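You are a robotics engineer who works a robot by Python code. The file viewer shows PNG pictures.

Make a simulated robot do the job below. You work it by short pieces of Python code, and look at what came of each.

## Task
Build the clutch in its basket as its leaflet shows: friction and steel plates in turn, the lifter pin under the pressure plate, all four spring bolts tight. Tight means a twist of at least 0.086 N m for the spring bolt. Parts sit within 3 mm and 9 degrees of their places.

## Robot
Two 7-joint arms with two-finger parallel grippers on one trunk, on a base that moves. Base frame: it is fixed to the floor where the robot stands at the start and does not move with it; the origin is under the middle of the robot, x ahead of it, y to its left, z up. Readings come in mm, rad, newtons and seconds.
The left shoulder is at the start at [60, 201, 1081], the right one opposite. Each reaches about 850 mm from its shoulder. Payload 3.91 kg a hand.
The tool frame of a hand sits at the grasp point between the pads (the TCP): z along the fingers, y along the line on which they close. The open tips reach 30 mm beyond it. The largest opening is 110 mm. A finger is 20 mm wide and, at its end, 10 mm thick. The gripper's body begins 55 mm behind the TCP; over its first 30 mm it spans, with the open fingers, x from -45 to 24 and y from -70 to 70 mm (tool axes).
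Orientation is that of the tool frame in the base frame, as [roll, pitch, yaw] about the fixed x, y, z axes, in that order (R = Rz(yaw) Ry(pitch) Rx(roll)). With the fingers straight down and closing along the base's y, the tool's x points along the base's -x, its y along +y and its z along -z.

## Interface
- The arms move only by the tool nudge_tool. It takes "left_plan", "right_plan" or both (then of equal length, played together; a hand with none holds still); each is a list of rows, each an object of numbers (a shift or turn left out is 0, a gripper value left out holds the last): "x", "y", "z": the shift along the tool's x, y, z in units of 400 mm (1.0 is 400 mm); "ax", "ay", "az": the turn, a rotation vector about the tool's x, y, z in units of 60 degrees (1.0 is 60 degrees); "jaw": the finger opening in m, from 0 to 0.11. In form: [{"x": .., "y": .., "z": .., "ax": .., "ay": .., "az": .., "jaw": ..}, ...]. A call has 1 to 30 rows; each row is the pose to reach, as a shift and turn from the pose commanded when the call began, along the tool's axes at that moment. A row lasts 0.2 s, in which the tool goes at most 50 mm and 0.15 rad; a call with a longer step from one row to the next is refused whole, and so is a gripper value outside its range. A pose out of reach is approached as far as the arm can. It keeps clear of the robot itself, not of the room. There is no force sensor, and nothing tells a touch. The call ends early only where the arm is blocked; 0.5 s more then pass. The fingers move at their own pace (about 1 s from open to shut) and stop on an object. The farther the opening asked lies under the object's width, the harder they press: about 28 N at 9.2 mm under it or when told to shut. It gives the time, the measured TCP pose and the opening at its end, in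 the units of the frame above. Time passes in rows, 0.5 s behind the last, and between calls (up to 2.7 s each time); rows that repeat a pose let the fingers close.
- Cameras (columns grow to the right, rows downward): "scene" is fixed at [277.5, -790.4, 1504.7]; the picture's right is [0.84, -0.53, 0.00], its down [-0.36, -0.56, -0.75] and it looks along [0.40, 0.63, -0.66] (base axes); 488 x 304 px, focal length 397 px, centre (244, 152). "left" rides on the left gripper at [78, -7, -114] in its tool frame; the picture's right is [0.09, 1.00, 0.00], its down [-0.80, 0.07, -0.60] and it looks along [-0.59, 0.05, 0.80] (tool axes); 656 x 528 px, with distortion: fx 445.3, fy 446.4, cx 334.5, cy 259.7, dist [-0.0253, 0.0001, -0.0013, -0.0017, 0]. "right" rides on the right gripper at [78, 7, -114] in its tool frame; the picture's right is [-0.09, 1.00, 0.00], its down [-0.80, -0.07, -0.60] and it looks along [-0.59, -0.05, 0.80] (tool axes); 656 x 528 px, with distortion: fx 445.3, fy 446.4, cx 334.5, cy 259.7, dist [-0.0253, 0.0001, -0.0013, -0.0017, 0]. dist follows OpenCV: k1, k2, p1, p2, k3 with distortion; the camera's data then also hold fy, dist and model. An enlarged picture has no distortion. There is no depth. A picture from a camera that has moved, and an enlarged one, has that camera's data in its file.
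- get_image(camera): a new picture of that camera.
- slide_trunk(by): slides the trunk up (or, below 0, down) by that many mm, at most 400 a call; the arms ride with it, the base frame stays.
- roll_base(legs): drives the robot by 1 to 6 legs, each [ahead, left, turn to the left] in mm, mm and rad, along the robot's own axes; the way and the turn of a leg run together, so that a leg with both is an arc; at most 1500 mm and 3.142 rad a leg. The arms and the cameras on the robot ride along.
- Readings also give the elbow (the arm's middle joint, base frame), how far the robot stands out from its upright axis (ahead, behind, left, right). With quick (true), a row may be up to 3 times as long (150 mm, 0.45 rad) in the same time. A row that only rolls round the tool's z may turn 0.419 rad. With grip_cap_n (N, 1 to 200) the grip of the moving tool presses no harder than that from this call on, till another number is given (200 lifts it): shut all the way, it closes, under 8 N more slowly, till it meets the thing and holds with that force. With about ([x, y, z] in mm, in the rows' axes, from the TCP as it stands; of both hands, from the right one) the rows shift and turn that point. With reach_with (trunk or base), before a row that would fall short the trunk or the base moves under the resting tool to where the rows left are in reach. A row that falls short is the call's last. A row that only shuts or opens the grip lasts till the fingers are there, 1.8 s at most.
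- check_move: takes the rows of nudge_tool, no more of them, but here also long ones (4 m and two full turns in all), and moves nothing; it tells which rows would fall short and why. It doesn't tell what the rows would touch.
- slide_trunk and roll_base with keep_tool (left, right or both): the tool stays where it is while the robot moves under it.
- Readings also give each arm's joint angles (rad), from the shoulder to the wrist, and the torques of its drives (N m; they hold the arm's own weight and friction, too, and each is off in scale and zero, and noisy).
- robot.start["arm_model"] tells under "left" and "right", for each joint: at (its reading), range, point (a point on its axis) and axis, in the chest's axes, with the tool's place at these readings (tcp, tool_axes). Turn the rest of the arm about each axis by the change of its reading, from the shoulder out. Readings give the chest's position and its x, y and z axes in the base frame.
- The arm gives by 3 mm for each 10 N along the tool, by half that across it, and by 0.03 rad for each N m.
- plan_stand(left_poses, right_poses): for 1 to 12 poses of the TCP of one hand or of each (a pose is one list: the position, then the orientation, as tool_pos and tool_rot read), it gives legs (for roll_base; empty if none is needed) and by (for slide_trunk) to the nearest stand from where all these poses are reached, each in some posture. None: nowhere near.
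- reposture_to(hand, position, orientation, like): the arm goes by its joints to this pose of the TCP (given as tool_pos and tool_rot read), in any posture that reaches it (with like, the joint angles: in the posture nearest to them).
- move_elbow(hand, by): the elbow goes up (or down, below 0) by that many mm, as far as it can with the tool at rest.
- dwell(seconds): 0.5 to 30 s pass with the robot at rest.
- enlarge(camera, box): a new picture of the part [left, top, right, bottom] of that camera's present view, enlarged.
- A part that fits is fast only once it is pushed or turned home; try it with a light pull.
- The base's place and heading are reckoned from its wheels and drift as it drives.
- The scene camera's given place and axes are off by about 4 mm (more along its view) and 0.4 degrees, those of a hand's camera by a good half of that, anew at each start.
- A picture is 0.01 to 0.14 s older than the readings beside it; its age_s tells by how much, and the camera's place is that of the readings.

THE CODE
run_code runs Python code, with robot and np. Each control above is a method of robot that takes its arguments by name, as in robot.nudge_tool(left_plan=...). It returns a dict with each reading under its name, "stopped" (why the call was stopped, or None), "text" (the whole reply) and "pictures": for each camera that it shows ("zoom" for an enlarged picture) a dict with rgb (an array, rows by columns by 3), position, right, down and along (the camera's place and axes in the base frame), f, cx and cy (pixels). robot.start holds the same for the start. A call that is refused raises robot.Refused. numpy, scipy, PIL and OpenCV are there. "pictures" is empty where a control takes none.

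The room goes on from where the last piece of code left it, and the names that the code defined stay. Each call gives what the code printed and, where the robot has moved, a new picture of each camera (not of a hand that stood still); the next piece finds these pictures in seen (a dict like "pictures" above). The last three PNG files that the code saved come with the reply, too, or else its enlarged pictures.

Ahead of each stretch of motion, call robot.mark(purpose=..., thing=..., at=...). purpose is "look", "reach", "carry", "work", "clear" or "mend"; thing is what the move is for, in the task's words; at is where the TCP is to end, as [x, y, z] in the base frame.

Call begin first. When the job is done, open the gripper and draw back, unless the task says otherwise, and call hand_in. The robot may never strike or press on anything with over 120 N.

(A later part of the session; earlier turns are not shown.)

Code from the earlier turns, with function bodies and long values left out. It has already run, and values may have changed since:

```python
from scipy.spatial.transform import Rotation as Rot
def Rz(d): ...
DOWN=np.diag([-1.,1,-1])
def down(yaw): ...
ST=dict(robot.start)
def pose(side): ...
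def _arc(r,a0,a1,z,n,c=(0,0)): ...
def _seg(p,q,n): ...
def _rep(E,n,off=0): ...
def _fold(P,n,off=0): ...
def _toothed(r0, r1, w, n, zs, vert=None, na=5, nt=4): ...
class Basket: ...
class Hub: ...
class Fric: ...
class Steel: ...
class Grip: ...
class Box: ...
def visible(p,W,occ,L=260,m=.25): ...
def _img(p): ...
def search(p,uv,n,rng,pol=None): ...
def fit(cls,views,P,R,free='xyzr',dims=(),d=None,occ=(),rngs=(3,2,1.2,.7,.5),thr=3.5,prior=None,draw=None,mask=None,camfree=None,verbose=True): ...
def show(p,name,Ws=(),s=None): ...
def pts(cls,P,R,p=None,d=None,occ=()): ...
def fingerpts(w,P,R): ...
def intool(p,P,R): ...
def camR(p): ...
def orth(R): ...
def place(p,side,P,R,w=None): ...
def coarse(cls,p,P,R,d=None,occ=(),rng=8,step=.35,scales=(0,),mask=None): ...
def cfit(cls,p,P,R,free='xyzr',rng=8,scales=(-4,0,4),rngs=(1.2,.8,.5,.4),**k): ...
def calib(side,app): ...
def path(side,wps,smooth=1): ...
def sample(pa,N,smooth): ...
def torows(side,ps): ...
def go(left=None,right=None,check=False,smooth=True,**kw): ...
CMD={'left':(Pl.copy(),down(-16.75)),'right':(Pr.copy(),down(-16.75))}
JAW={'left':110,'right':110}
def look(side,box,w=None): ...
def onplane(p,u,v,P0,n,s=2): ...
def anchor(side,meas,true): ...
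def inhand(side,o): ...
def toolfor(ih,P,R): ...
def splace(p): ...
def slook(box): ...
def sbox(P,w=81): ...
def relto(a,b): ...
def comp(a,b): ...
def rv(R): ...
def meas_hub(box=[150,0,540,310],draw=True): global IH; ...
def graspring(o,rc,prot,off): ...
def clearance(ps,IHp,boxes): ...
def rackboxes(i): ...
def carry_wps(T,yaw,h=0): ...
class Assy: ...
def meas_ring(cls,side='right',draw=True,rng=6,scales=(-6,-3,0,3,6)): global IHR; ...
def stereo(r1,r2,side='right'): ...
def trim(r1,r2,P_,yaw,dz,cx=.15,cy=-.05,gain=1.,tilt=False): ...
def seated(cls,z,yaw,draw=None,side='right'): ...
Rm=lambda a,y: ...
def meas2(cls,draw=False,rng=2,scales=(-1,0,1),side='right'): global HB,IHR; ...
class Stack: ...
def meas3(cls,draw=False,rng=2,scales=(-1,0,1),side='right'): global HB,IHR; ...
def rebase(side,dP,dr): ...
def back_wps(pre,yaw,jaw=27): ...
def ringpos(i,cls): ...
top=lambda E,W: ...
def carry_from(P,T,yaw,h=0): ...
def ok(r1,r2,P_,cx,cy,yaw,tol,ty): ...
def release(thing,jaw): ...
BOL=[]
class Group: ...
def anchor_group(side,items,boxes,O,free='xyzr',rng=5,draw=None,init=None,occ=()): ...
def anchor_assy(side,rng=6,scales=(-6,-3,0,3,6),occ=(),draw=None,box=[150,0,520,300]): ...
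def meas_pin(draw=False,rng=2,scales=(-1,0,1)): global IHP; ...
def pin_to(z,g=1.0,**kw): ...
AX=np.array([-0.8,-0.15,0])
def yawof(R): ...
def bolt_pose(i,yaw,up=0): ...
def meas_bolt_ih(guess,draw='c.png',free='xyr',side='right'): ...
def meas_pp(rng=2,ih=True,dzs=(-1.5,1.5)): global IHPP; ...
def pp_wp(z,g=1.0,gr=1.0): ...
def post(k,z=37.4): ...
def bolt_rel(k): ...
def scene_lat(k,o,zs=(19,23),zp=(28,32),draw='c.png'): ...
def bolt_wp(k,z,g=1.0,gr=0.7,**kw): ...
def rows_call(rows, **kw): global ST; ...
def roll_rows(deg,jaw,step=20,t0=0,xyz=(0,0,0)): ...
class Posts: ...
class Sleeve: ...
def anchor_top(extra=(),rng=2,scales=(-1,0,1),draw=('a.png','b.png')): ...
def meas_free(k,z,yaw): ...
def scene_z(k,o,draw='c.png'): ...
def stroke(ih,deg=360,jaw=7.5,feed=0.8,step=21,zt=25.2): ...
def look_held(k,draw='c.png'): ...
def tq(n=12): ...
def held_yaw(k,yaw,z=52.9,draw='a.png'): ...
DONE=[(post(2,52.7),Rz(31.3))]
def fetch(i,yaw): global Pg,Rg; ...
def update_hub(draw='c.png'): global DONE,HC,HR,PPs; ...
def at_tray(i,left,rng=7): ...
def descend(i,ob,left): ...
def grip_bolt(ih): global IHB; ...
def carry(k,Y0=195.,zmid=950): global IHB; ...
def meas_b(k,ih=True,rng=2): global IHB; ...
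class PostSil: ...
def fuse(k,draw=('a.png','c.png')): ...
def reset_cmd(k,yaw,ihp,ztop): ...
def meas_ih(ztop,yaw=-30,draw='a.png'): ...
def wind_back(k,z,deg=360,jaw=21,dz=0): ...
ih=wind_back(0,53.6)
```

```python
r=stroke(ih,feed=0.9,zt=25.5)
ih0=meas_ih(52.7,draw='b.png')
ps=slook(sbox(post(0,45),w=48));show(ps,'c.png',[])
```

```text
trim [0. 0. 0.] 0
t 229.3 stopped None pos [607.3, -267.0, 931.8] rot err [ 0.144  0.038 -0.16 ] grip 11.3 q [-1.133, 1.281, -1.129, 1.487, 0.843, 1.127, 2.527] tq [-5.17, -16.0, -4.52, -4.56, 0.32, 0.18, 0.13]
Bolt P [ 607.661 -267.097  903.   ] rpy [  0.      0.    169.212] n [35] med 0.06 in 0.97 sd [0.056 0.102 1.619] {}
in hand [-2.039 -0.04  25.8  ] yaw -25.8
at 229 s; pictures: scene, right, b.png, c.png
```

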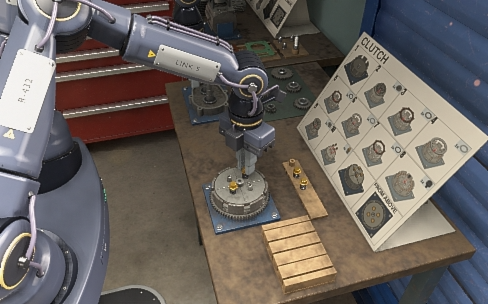

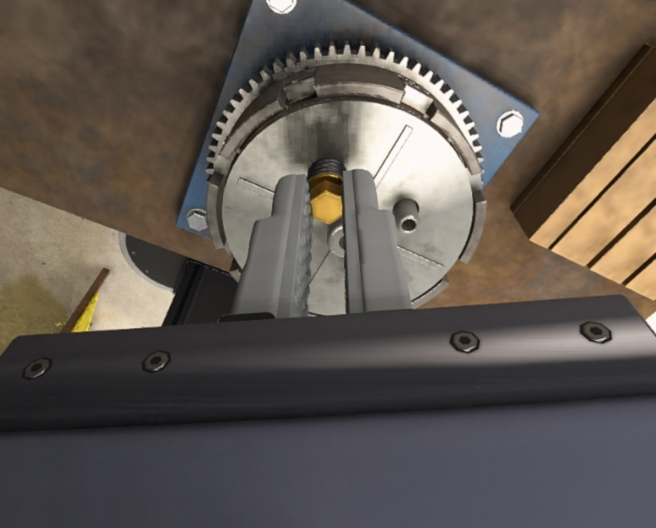

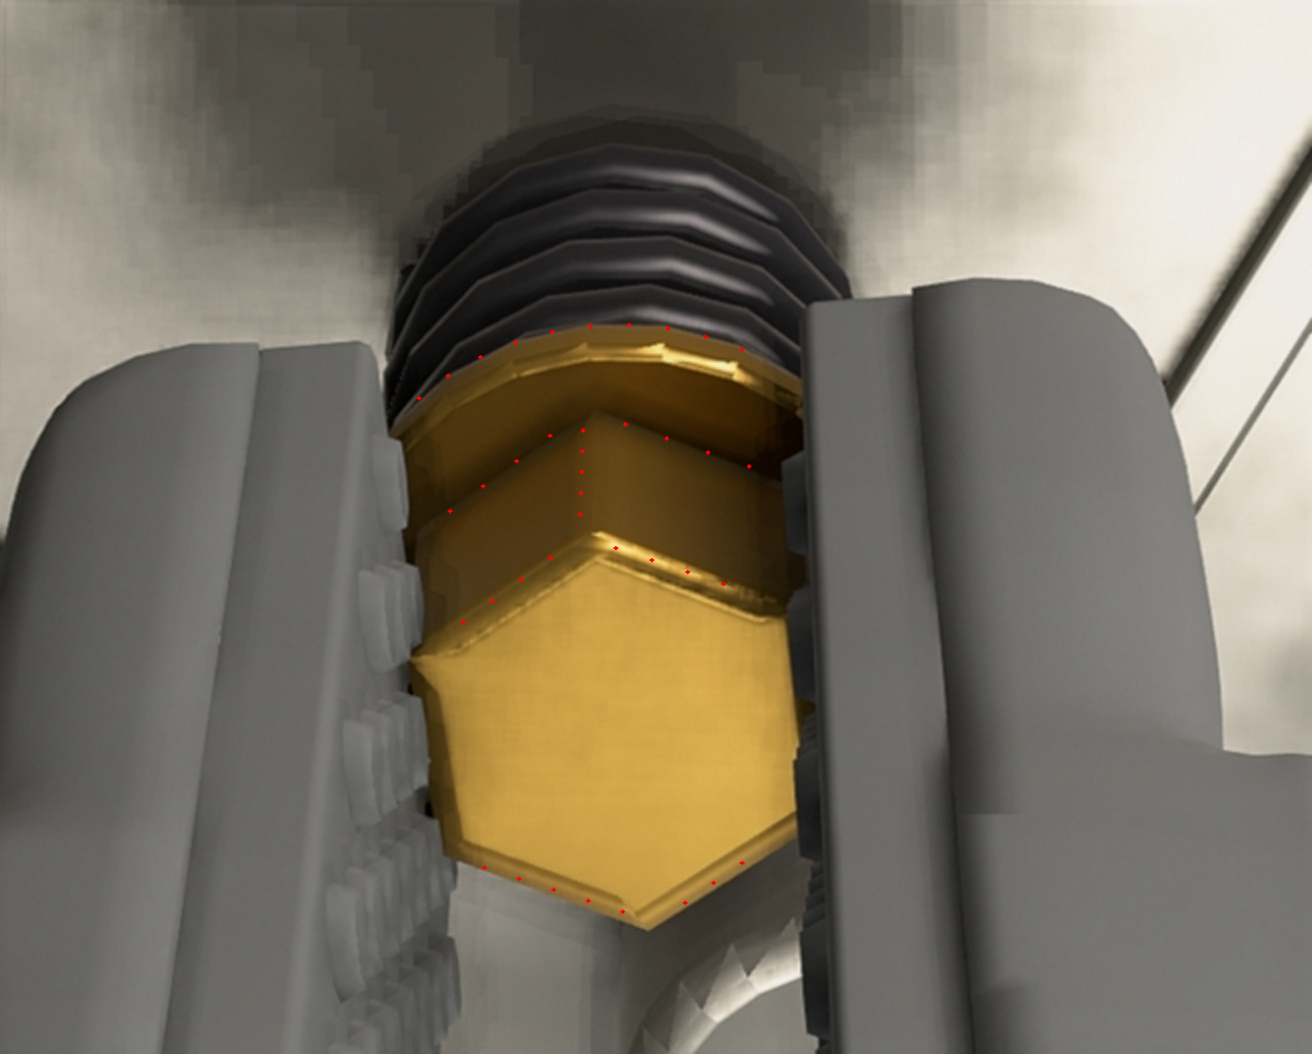

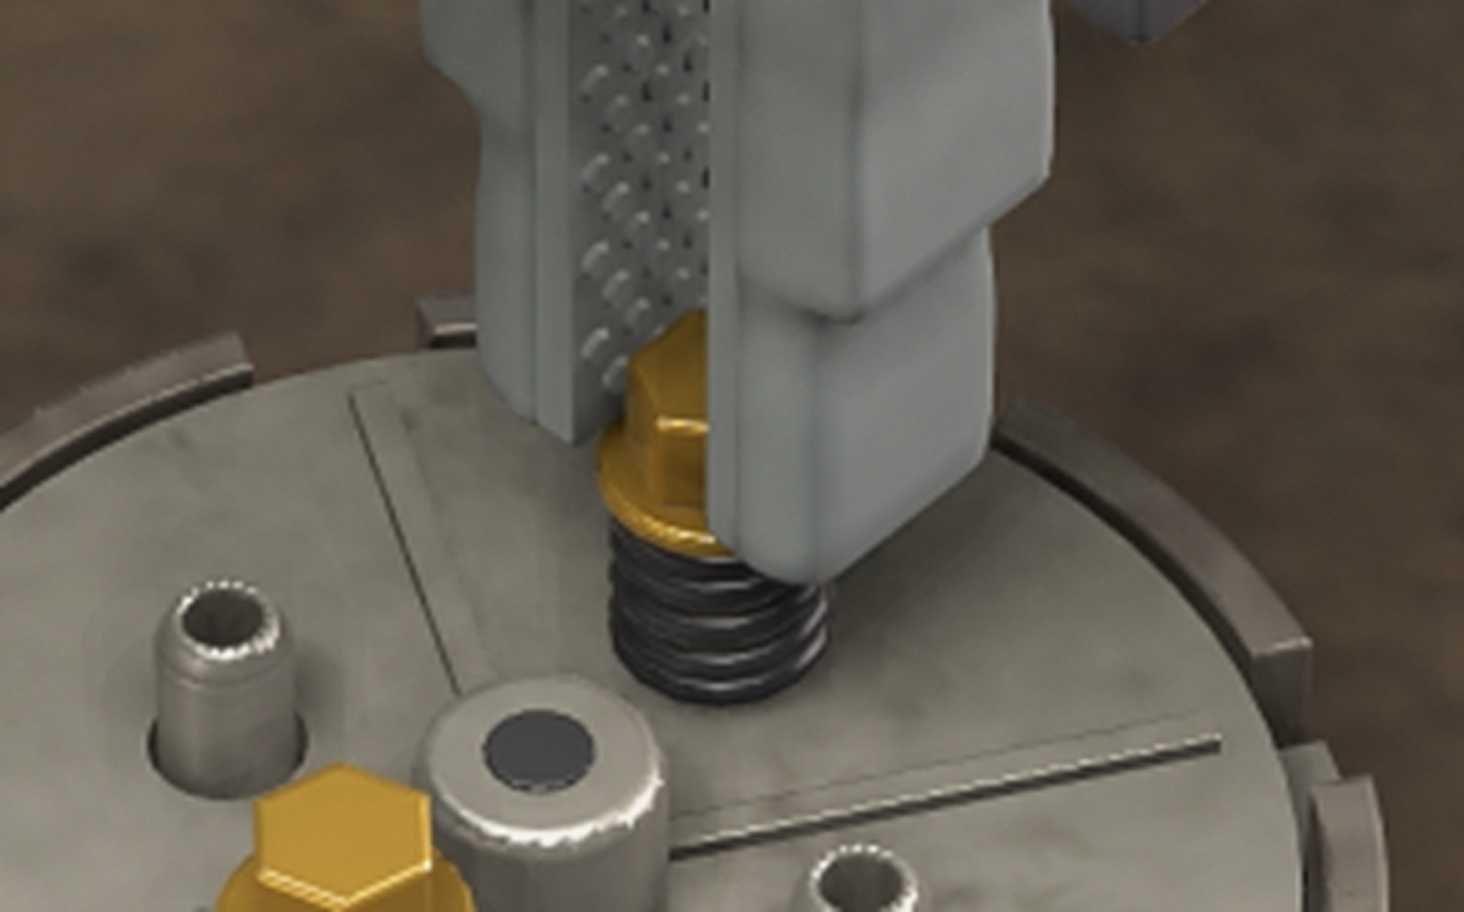

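```python
print({k:v for k,v in ST.items() if 'allow' in k or 'elbow' in k})
r=robot.check_move(right_plan=[dict(az=a/60) for a in (10,20,30,36,42)]);print(r['text'][:600])
```

```text
{'left_elbow': [382.3, 79.7, 1388.7], 'right_elbow': [341.6, -168.3, 1272.3], "right joints allow a turn about the tool's z of": [0.524, -6.283]}
every row is in reach
at 229 s; pictures: scene
```

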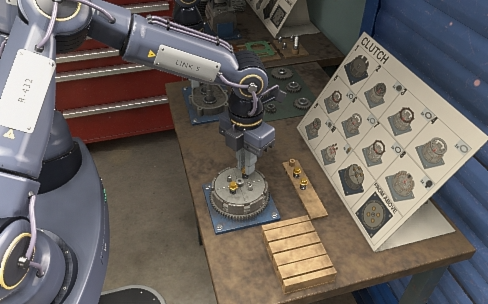

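```python
r=rows_call([(0,0,0,0,1),(0,0,0,6,1),(0,0,0,13,1),(0,0,0,20,1),(0,0,0,24,1)])
ih0=meas_ih(52.65,draw='b.png')
print({k:v for k,v in ST.items() if 'allow' in k and 'right' in k})
```

```text
t 230.9 stopped None pos [607.0, -267.3, 931.8] rot err [0.042 0.051 0.062] grip 10.9 q [-1.157, 1.333, -1.203, 1.491, 0.922, 1.173, 2.897] tq [-5.2, -16.16, -4.7, -3.8, 0.41, 0.33, 0.14]
Bolt P [ 607.568 -266.462  902.95 ] rpy [  0.      0.    140.742] n [31] med 0.05 in 1.00 sd [0.05  0.102 1.872] {}
in hand [-2.078 -0.158 25.85 ] yaw -30.3
{"right joints allow a turn about the tool's z of": [0.175, -6.283]}
at 231 s; pictures: scene, right, b.png
```

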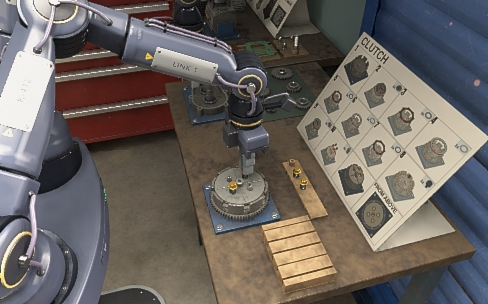

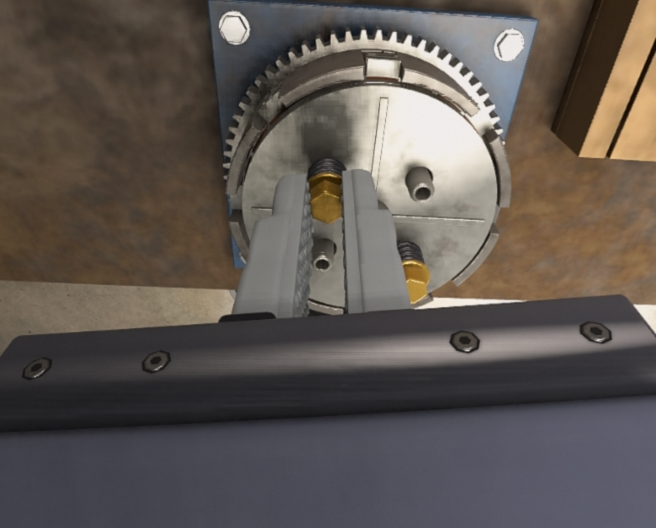

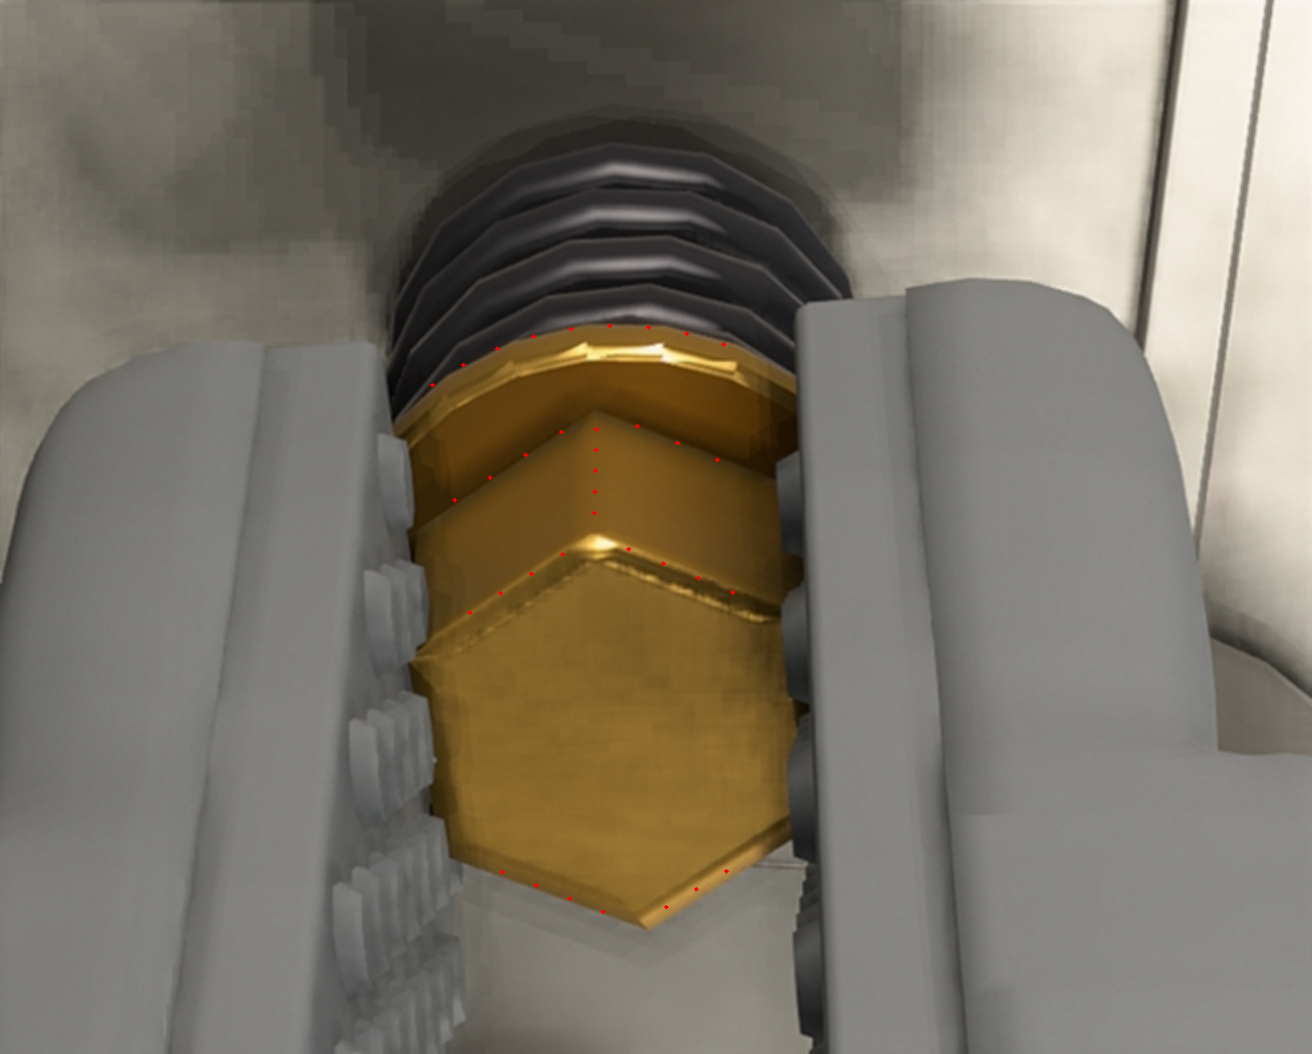

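```python
ih=wind_back(0,52.65,deg=180)
```

```text
t 233.9 stopped None pos [606.0, -266.0, 933.9] rot err [ 0.212  0.024 -0.029] grip 20.8 q [-0.86, 0.993, -0.562, 1.489, 0.199, 0.922, 0.218] tq [-4.28, -14.95, -0.91, -5.35, 0.0, 0.09, -0.01]
Bolt P [ 608.557 -267.428  900.85 ] rpy [  0.      0.    -36.984] n [94] med 0.05 in 0.94 sd [0.034 0.039 1.015] {}
in hand [-0.649 -0.942 27.95 ] yaw -28.0
Bolt P [ 608.303 -265.928  902.725] rpy [  0.      0.    -36.983] n [11] med 0.06 in 0.93 sd [0.151 0.181 7.5  ] {}
scene: top z 52.96 lateral [ 0.017 -0.011] yaw -37.0
at 234 s; pictures: scene, right, a.png, c.png
```

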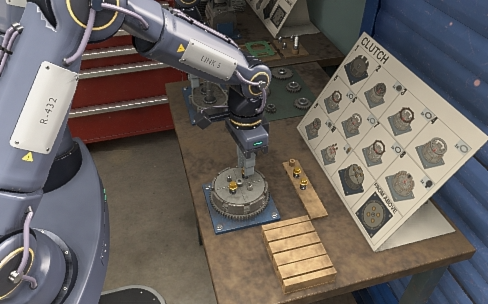

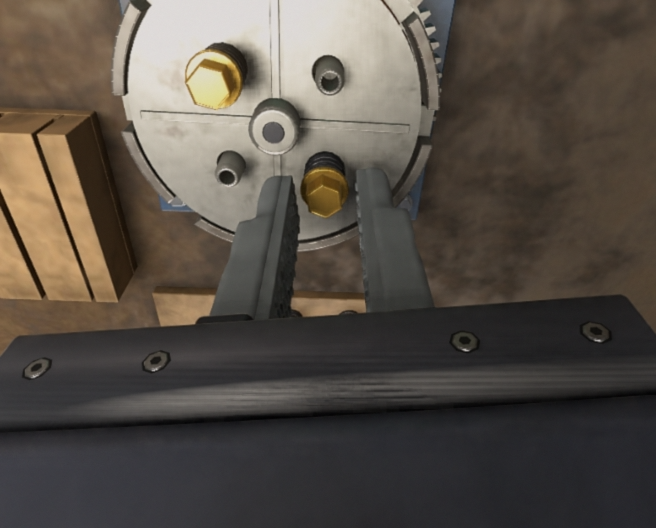

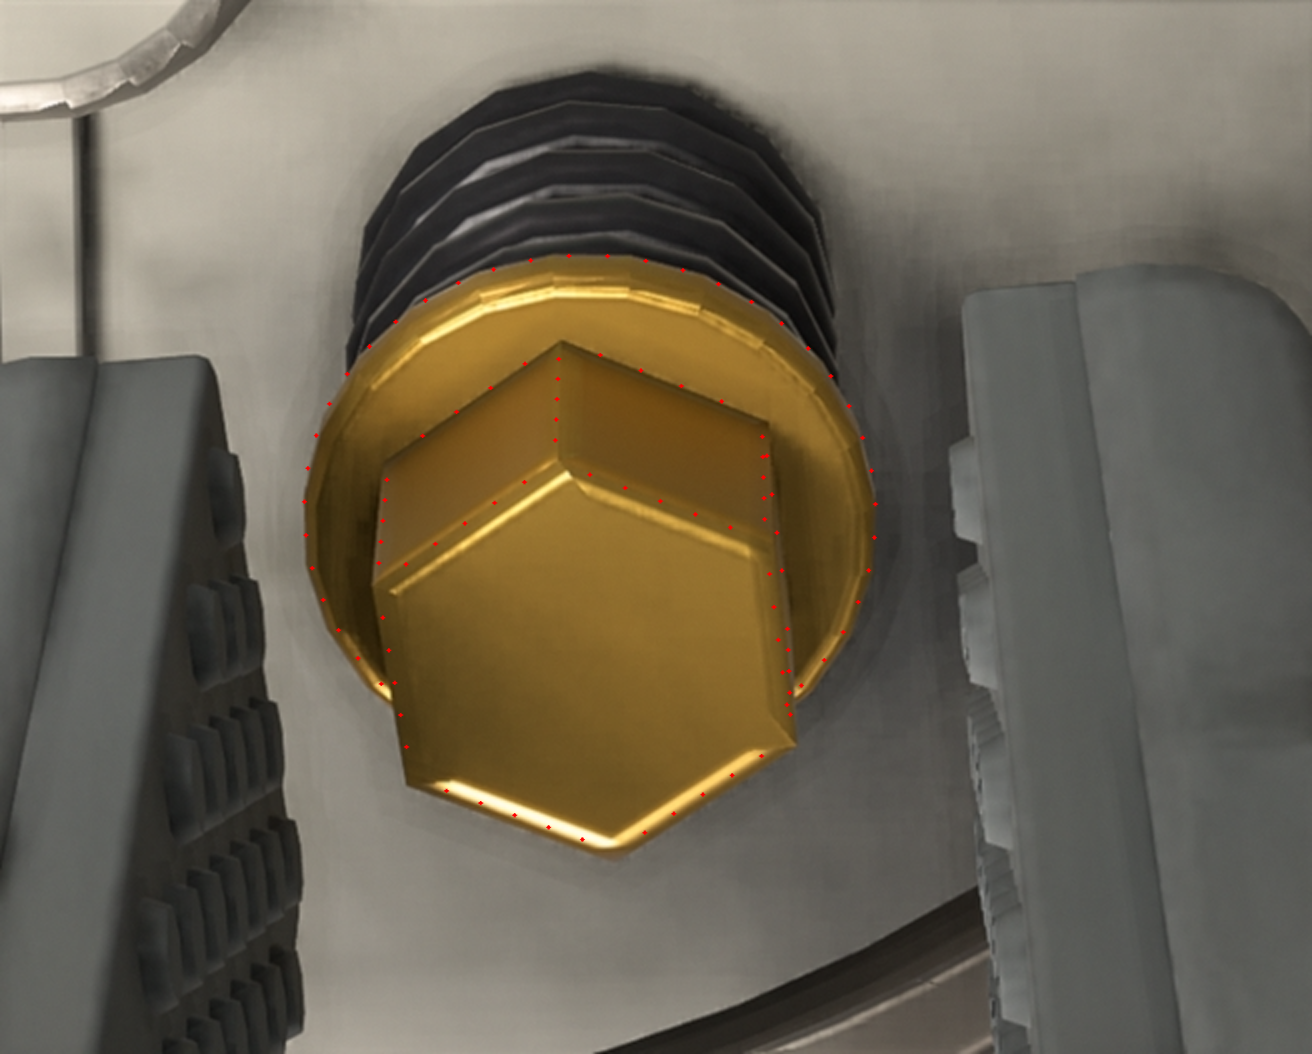

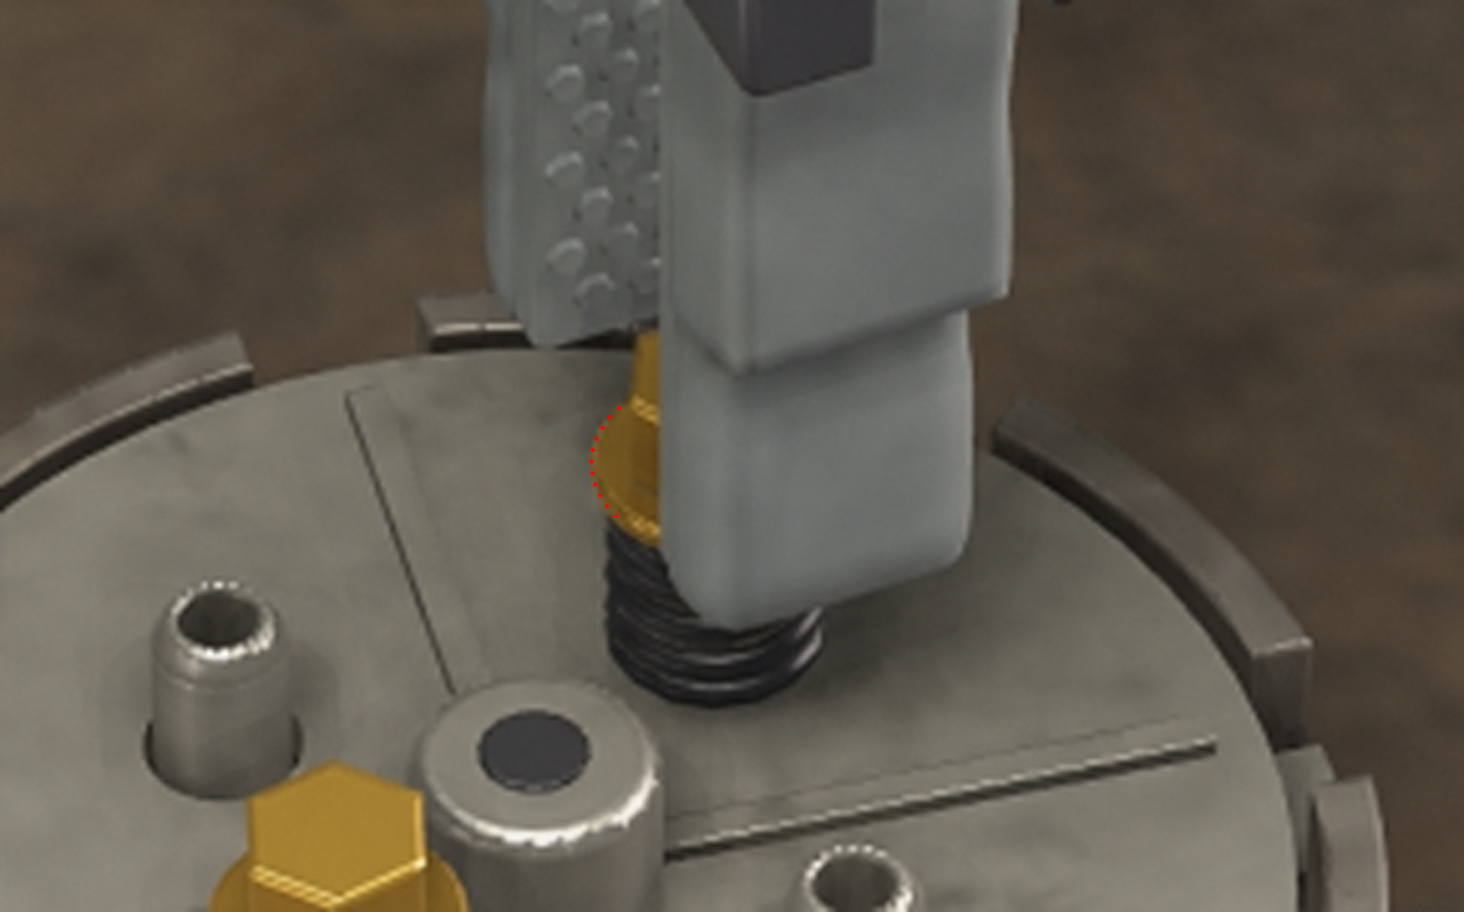

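```python
def final_pull(k,ih,deg,ztop=52.65):
    anchor_top([(post(k,ztop),Rz(0))],rng=3,draw=(None,None))
    P,R=CMD['right'];ihp=R.T@(post(k,ztop)-P);print('in hand by the plate',ihp)
    ex=np.array([ihp[0]-AX[0],ih[0][1]-AX[1],ihp[2]-25.5]);ex=np.where(np.abs(ex)<0.75,0,0.6*ex);s=tuple(ex);print('trim',ex)
    rows=([(*s,0,16)] if np.any(ex) else [])+[(*s,0,1)]+roll_rows(deg,1,step=7,xyz=s)
    rows_call(rows);return meas_ih(ztop,draw='b.png')
ih0=final_pull(0,ih,18)
```

```text
PP P [ 584.052 -278.584  877.337] rpy [ -0.332  -0.354 -17.395] n [111] med 0.03 in 0.94 sd [0.038 0.031 0.085 0.093 0.099 0.097] {}
Posts P [ 584.815 -278.543  851.038] rpy [ -0.328  -0.358 -18.023] n [40] med 0.09 in 0.83 sd [0.068 0.069 0.135] {}
PP rel posts [-0.548 -0.425 26.301] 0.6277387266772757
anchor right [ 0.447  0.02  -1.036] [0.421 0.241 0.646]
in hand by the plate [-0.342 -1.212 26.905]
trim [ 0.    -0.475  0.843]
t 236.2 stopped None pos [605.2, -266.5, 932.7] rot err [-0.528 -0.124 -0.437] grip 11.1 q [-0.909, 1.025, -0.649, 1.489, 0.295, 0.934, 0.461] tq [-4.85, -14.07, -1.07, -4.6, 0.4, 0.27, 0.25]
Bolt P [ 608.413 -265.398  901.964] rpy [  0.071   0.48  -51.455] n [33] med 0.05 in 0.94 sd [0.054 0.095 1.841] {}
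in hand [-0.459 -0.093 26.752] yaw -25.1
at 236 s; pictures: scene, right, b.png
```

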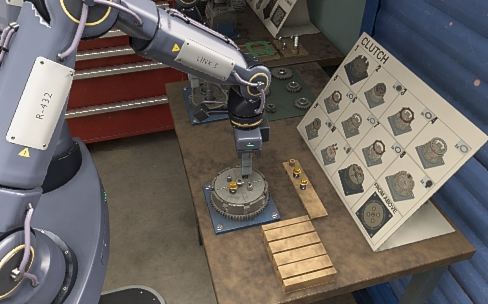

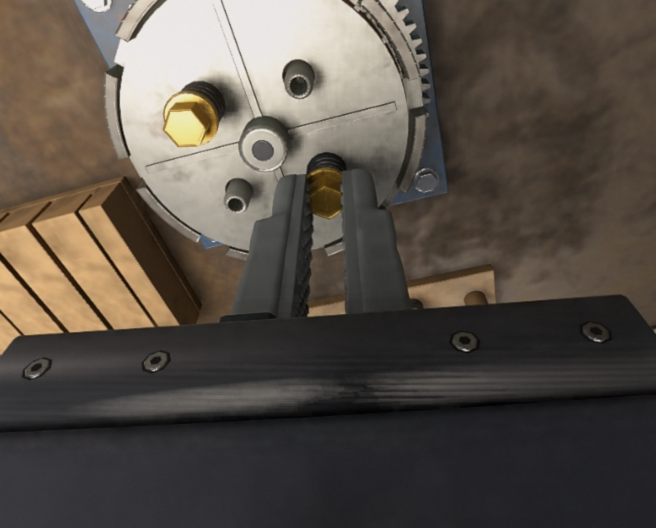

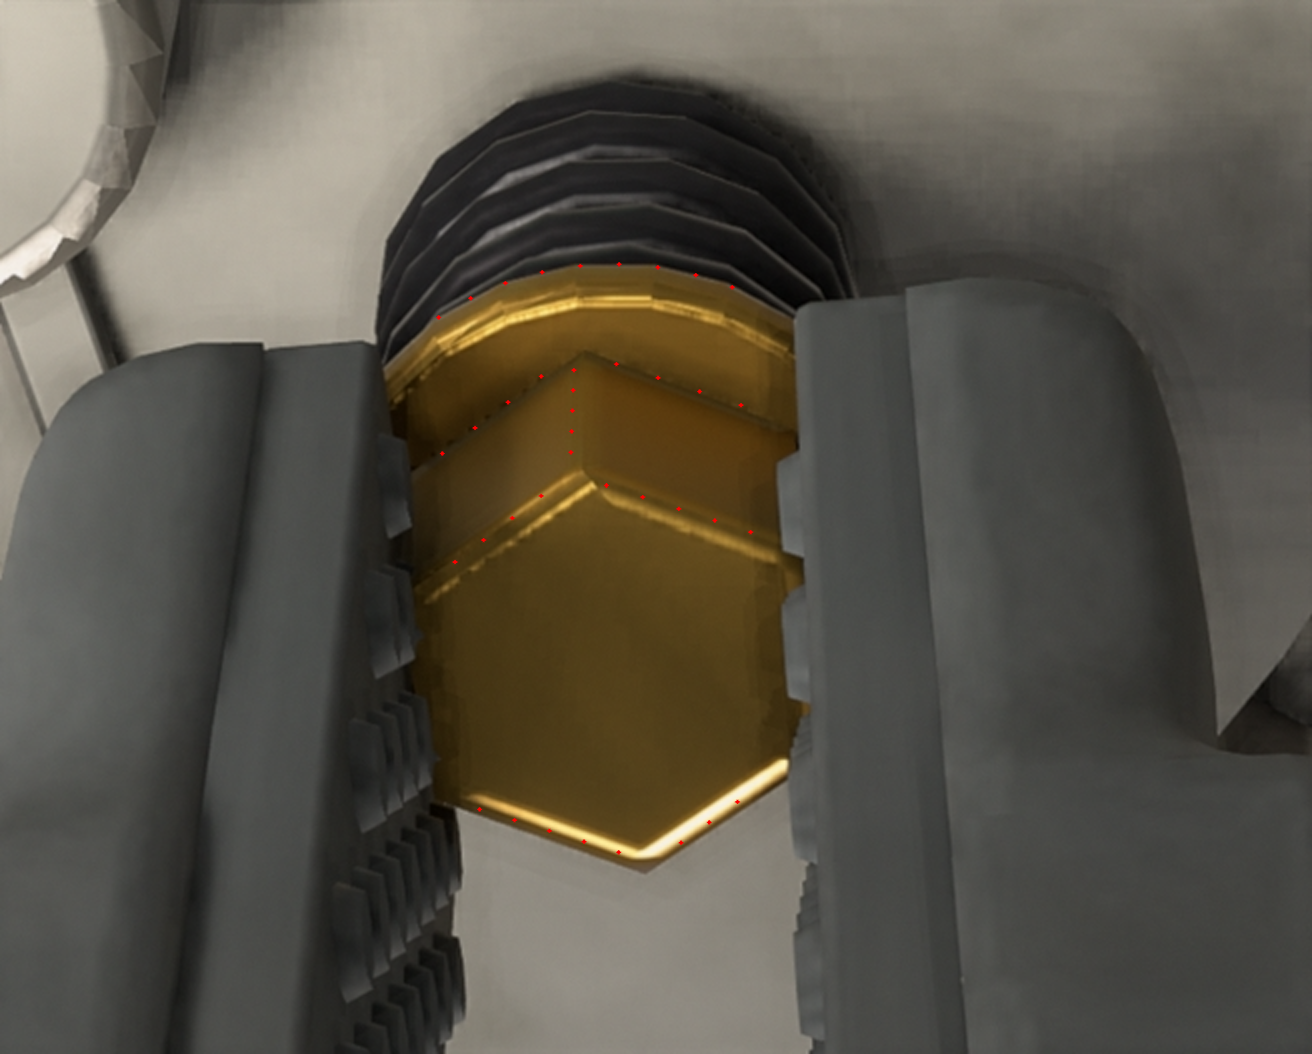

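```python
def from_reading():
    R=Rot.from_euler('xyz',ST['right_tool_rot']).as_matrix();t=rv(R@down(yawof(R@DOWN.T)).T)
    return Rot.from_rotvec(t*.5,degrees=True).as_matrix()@down(yawof(R@DOWN.T))
def leave(k,ihp,ztop=52.65):
    R=from_reading();CMD['right']=(post(k,ztop)-R@ihp,R)
DONE.append((post(0,52.65),Rz(-55)))
leave(0,np.array([-0.5,0,26.0]))
fetch(1,yawof(BOL[1][1])+30)
update_hub()
ob=at_tray(1,[0,1],rng=4)
for k,b_ in zip((2,0),DONE): scene_z(k,b_,draw=None)
```

```text
right rows 12 t 239.4 cmd [ 730.315 -322.421  893.992] read-cmd [-1.515 -2.679  2.608] [ 0.413  0.179 -0.6  ] grip 21.8 q [-0.532, 1.278, -0.469, 0.878, 0.14, 1.154, -0.147] tq [-7.12, -20.77, -0.45, -5.77, 0.08, -0.03, 0.08]
PP P [ 584.493 -279.133  876.3  ] rpy [ -0.147  -0.027 -17.303] n [137] med 0.04 in 0.94 sd [0.029 0.034 0.047 0.06  0.221] {}
Posts P [ 585.159 -278.036  850.   ] rpy [  0.      0.    -17.355] n [40] med 0.03 in 1.00 sd [0.054 0.058 0.107] {}
hub [-0.016  0.143  0.   ] -0.6349057356544172 sh [0.133 0.122 0.   ]
Group P [ 731.177 -320.355  850.019] rpy [0.    0.    0.174] n [139] med 0.09 in 0.86 sd [0.138 0.042 0.263 0.108] {}
anchor right [-0.055 -2.087 -1.327] [ 0.     0.    -0.174]
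Bolt P [ 731.124 -322.427  848.692] rpy [  0.     0.   -20.89] n [91] med 0.07 in 0.94 sd [0.048 0.035 0.618] {}
[-0.005  0.017  0.   ] [-1.173  1.923 43.973]
Bolt P [ 562.011 -290.134  902.513] rpy [ 0.     0.    29.498] n [96] med 0.09 in 0.83 sd [0.042 0.055 0.665] {}
scene: top z 52.64 lateral [-0.003  0.002] yaw 29.5
Bolt P [ 608.075 -266.34   902.725] rpy [  0.      0.    -53.027] n [85] med 0.11 in 0.92 sd [0.061 0.072 1.702] {}
scene: top z 52.49 lateral [ 0.103 -0.066] yaw -53.0
at 239 s; pictures: scene, right, c.png, a.png
```

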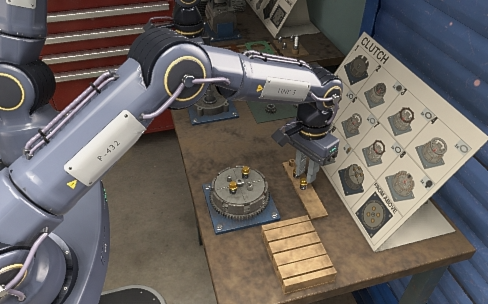

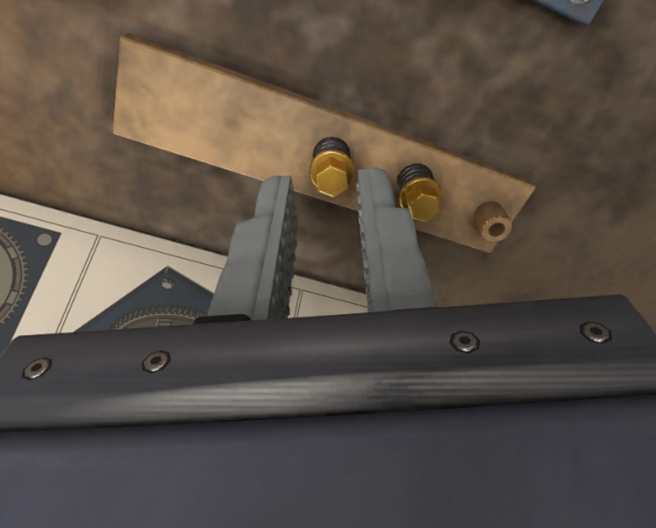

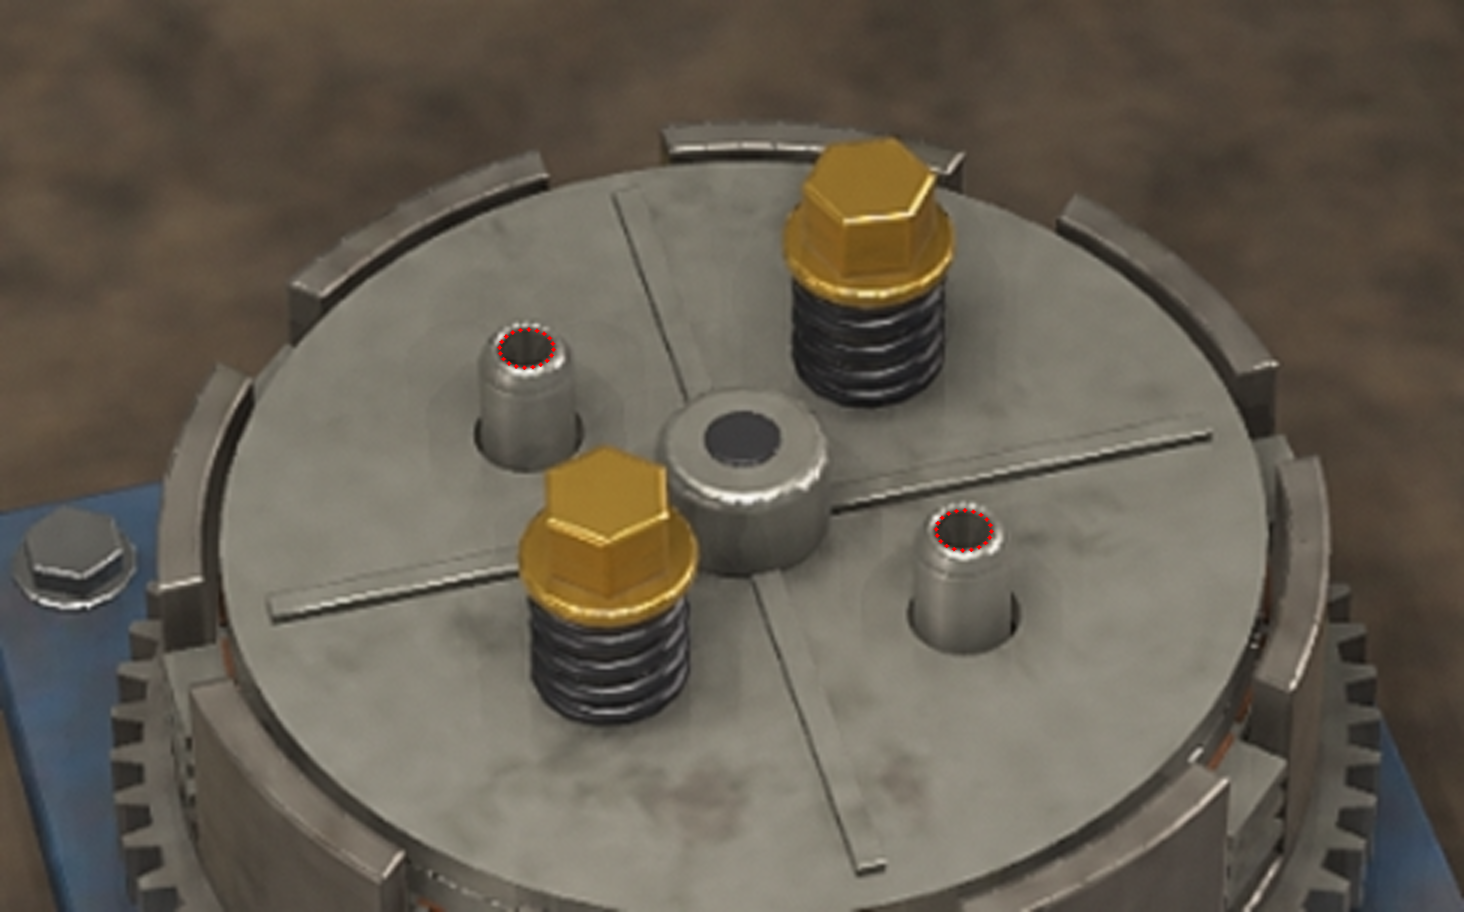

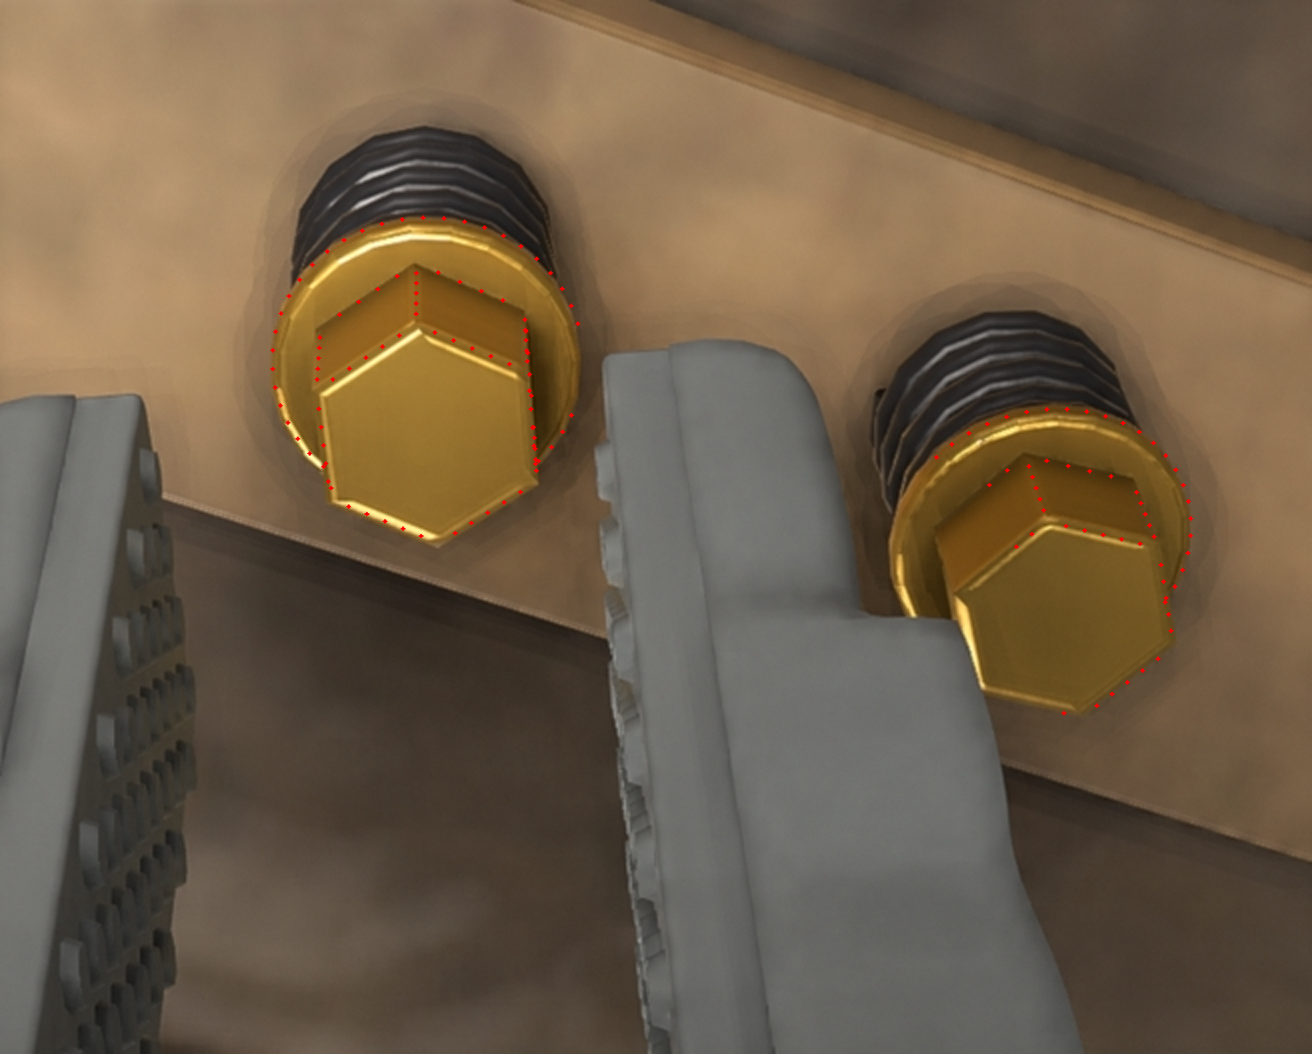

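```python
def descend(i,ob,left,up=0.9):
    y=yawof(ob[1])+30;Pg,Rg=bolt_pose(i,y,up=up)
    robot.mark(purpose='reach',thing='spring bolt',at=[float(v) for v in Pg])
    go(right=[dict(P=Pg+[0,0,10],R=Rg,jaw=21,n=2),dict(P=Pg,R=Rg,jaw=21,n=2)])
    it=[(Bolt,BOL[j][0],BOL[j][1]) for j in left]
    if len(left)>1: anchor_group('right',it,[[280,130,470,290],[440,170,640,320]][:2 if len(left)>2 else 1],BOL[i][0],free='xyzr',rng=2,draw=['a.png','b.png'])
    p=look('right',[280,150,380,240])
    o=cfit(Bolt,p,BOL[i][0],BOL[i][1],'xyr',rng=1.5,scales=(0,),rngs=(.8,.5,.4,.3),draw=['c.png'])
    ih=inhand('right',o);print('in hand',ih[0],rv(DOWN.T@ih[1]),'by reading',ST['right_tool_pos'][2]-849.1-3.6);return ih
ih=descend(1,ob,[0,1])
```

```text
right rows 5 t 240.9 cmd [ 730.315 -322.423  874.892] read-cmd [-2.315 -0.177  3.408] [ 0.108 -0.099 -0.367] grip 21.2 q [-0.531, 1.304, -0.466, 0.885, 0.138, 1.119, -0.143] tq [-6.25, -19.83, -0.47, -6.2, 0.02, 0.13, 0.0]
Group P [ 731.149 -323.662  848.263] rpy [0.    0.    0.203] n [136] med 0.07 in 0.87 sd [0.132 0.035 0.242 0.101] {}
anchor right [-0.016  1.221  0.429] [ 0.     0.    -0.203]
Bolt P [ 731.111 -322.403  848.632] rpy [  0.      0.    -20.638] n [93] med 0.04 in 1.00 sd [0.039 0.032 0.687] {}
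in hand [-0.616 -1.313 26.689] [  0.      0.    -29.545] by reading 25.59999999999993
at 241 s; pictures: scene, right, a.png, c.png
```

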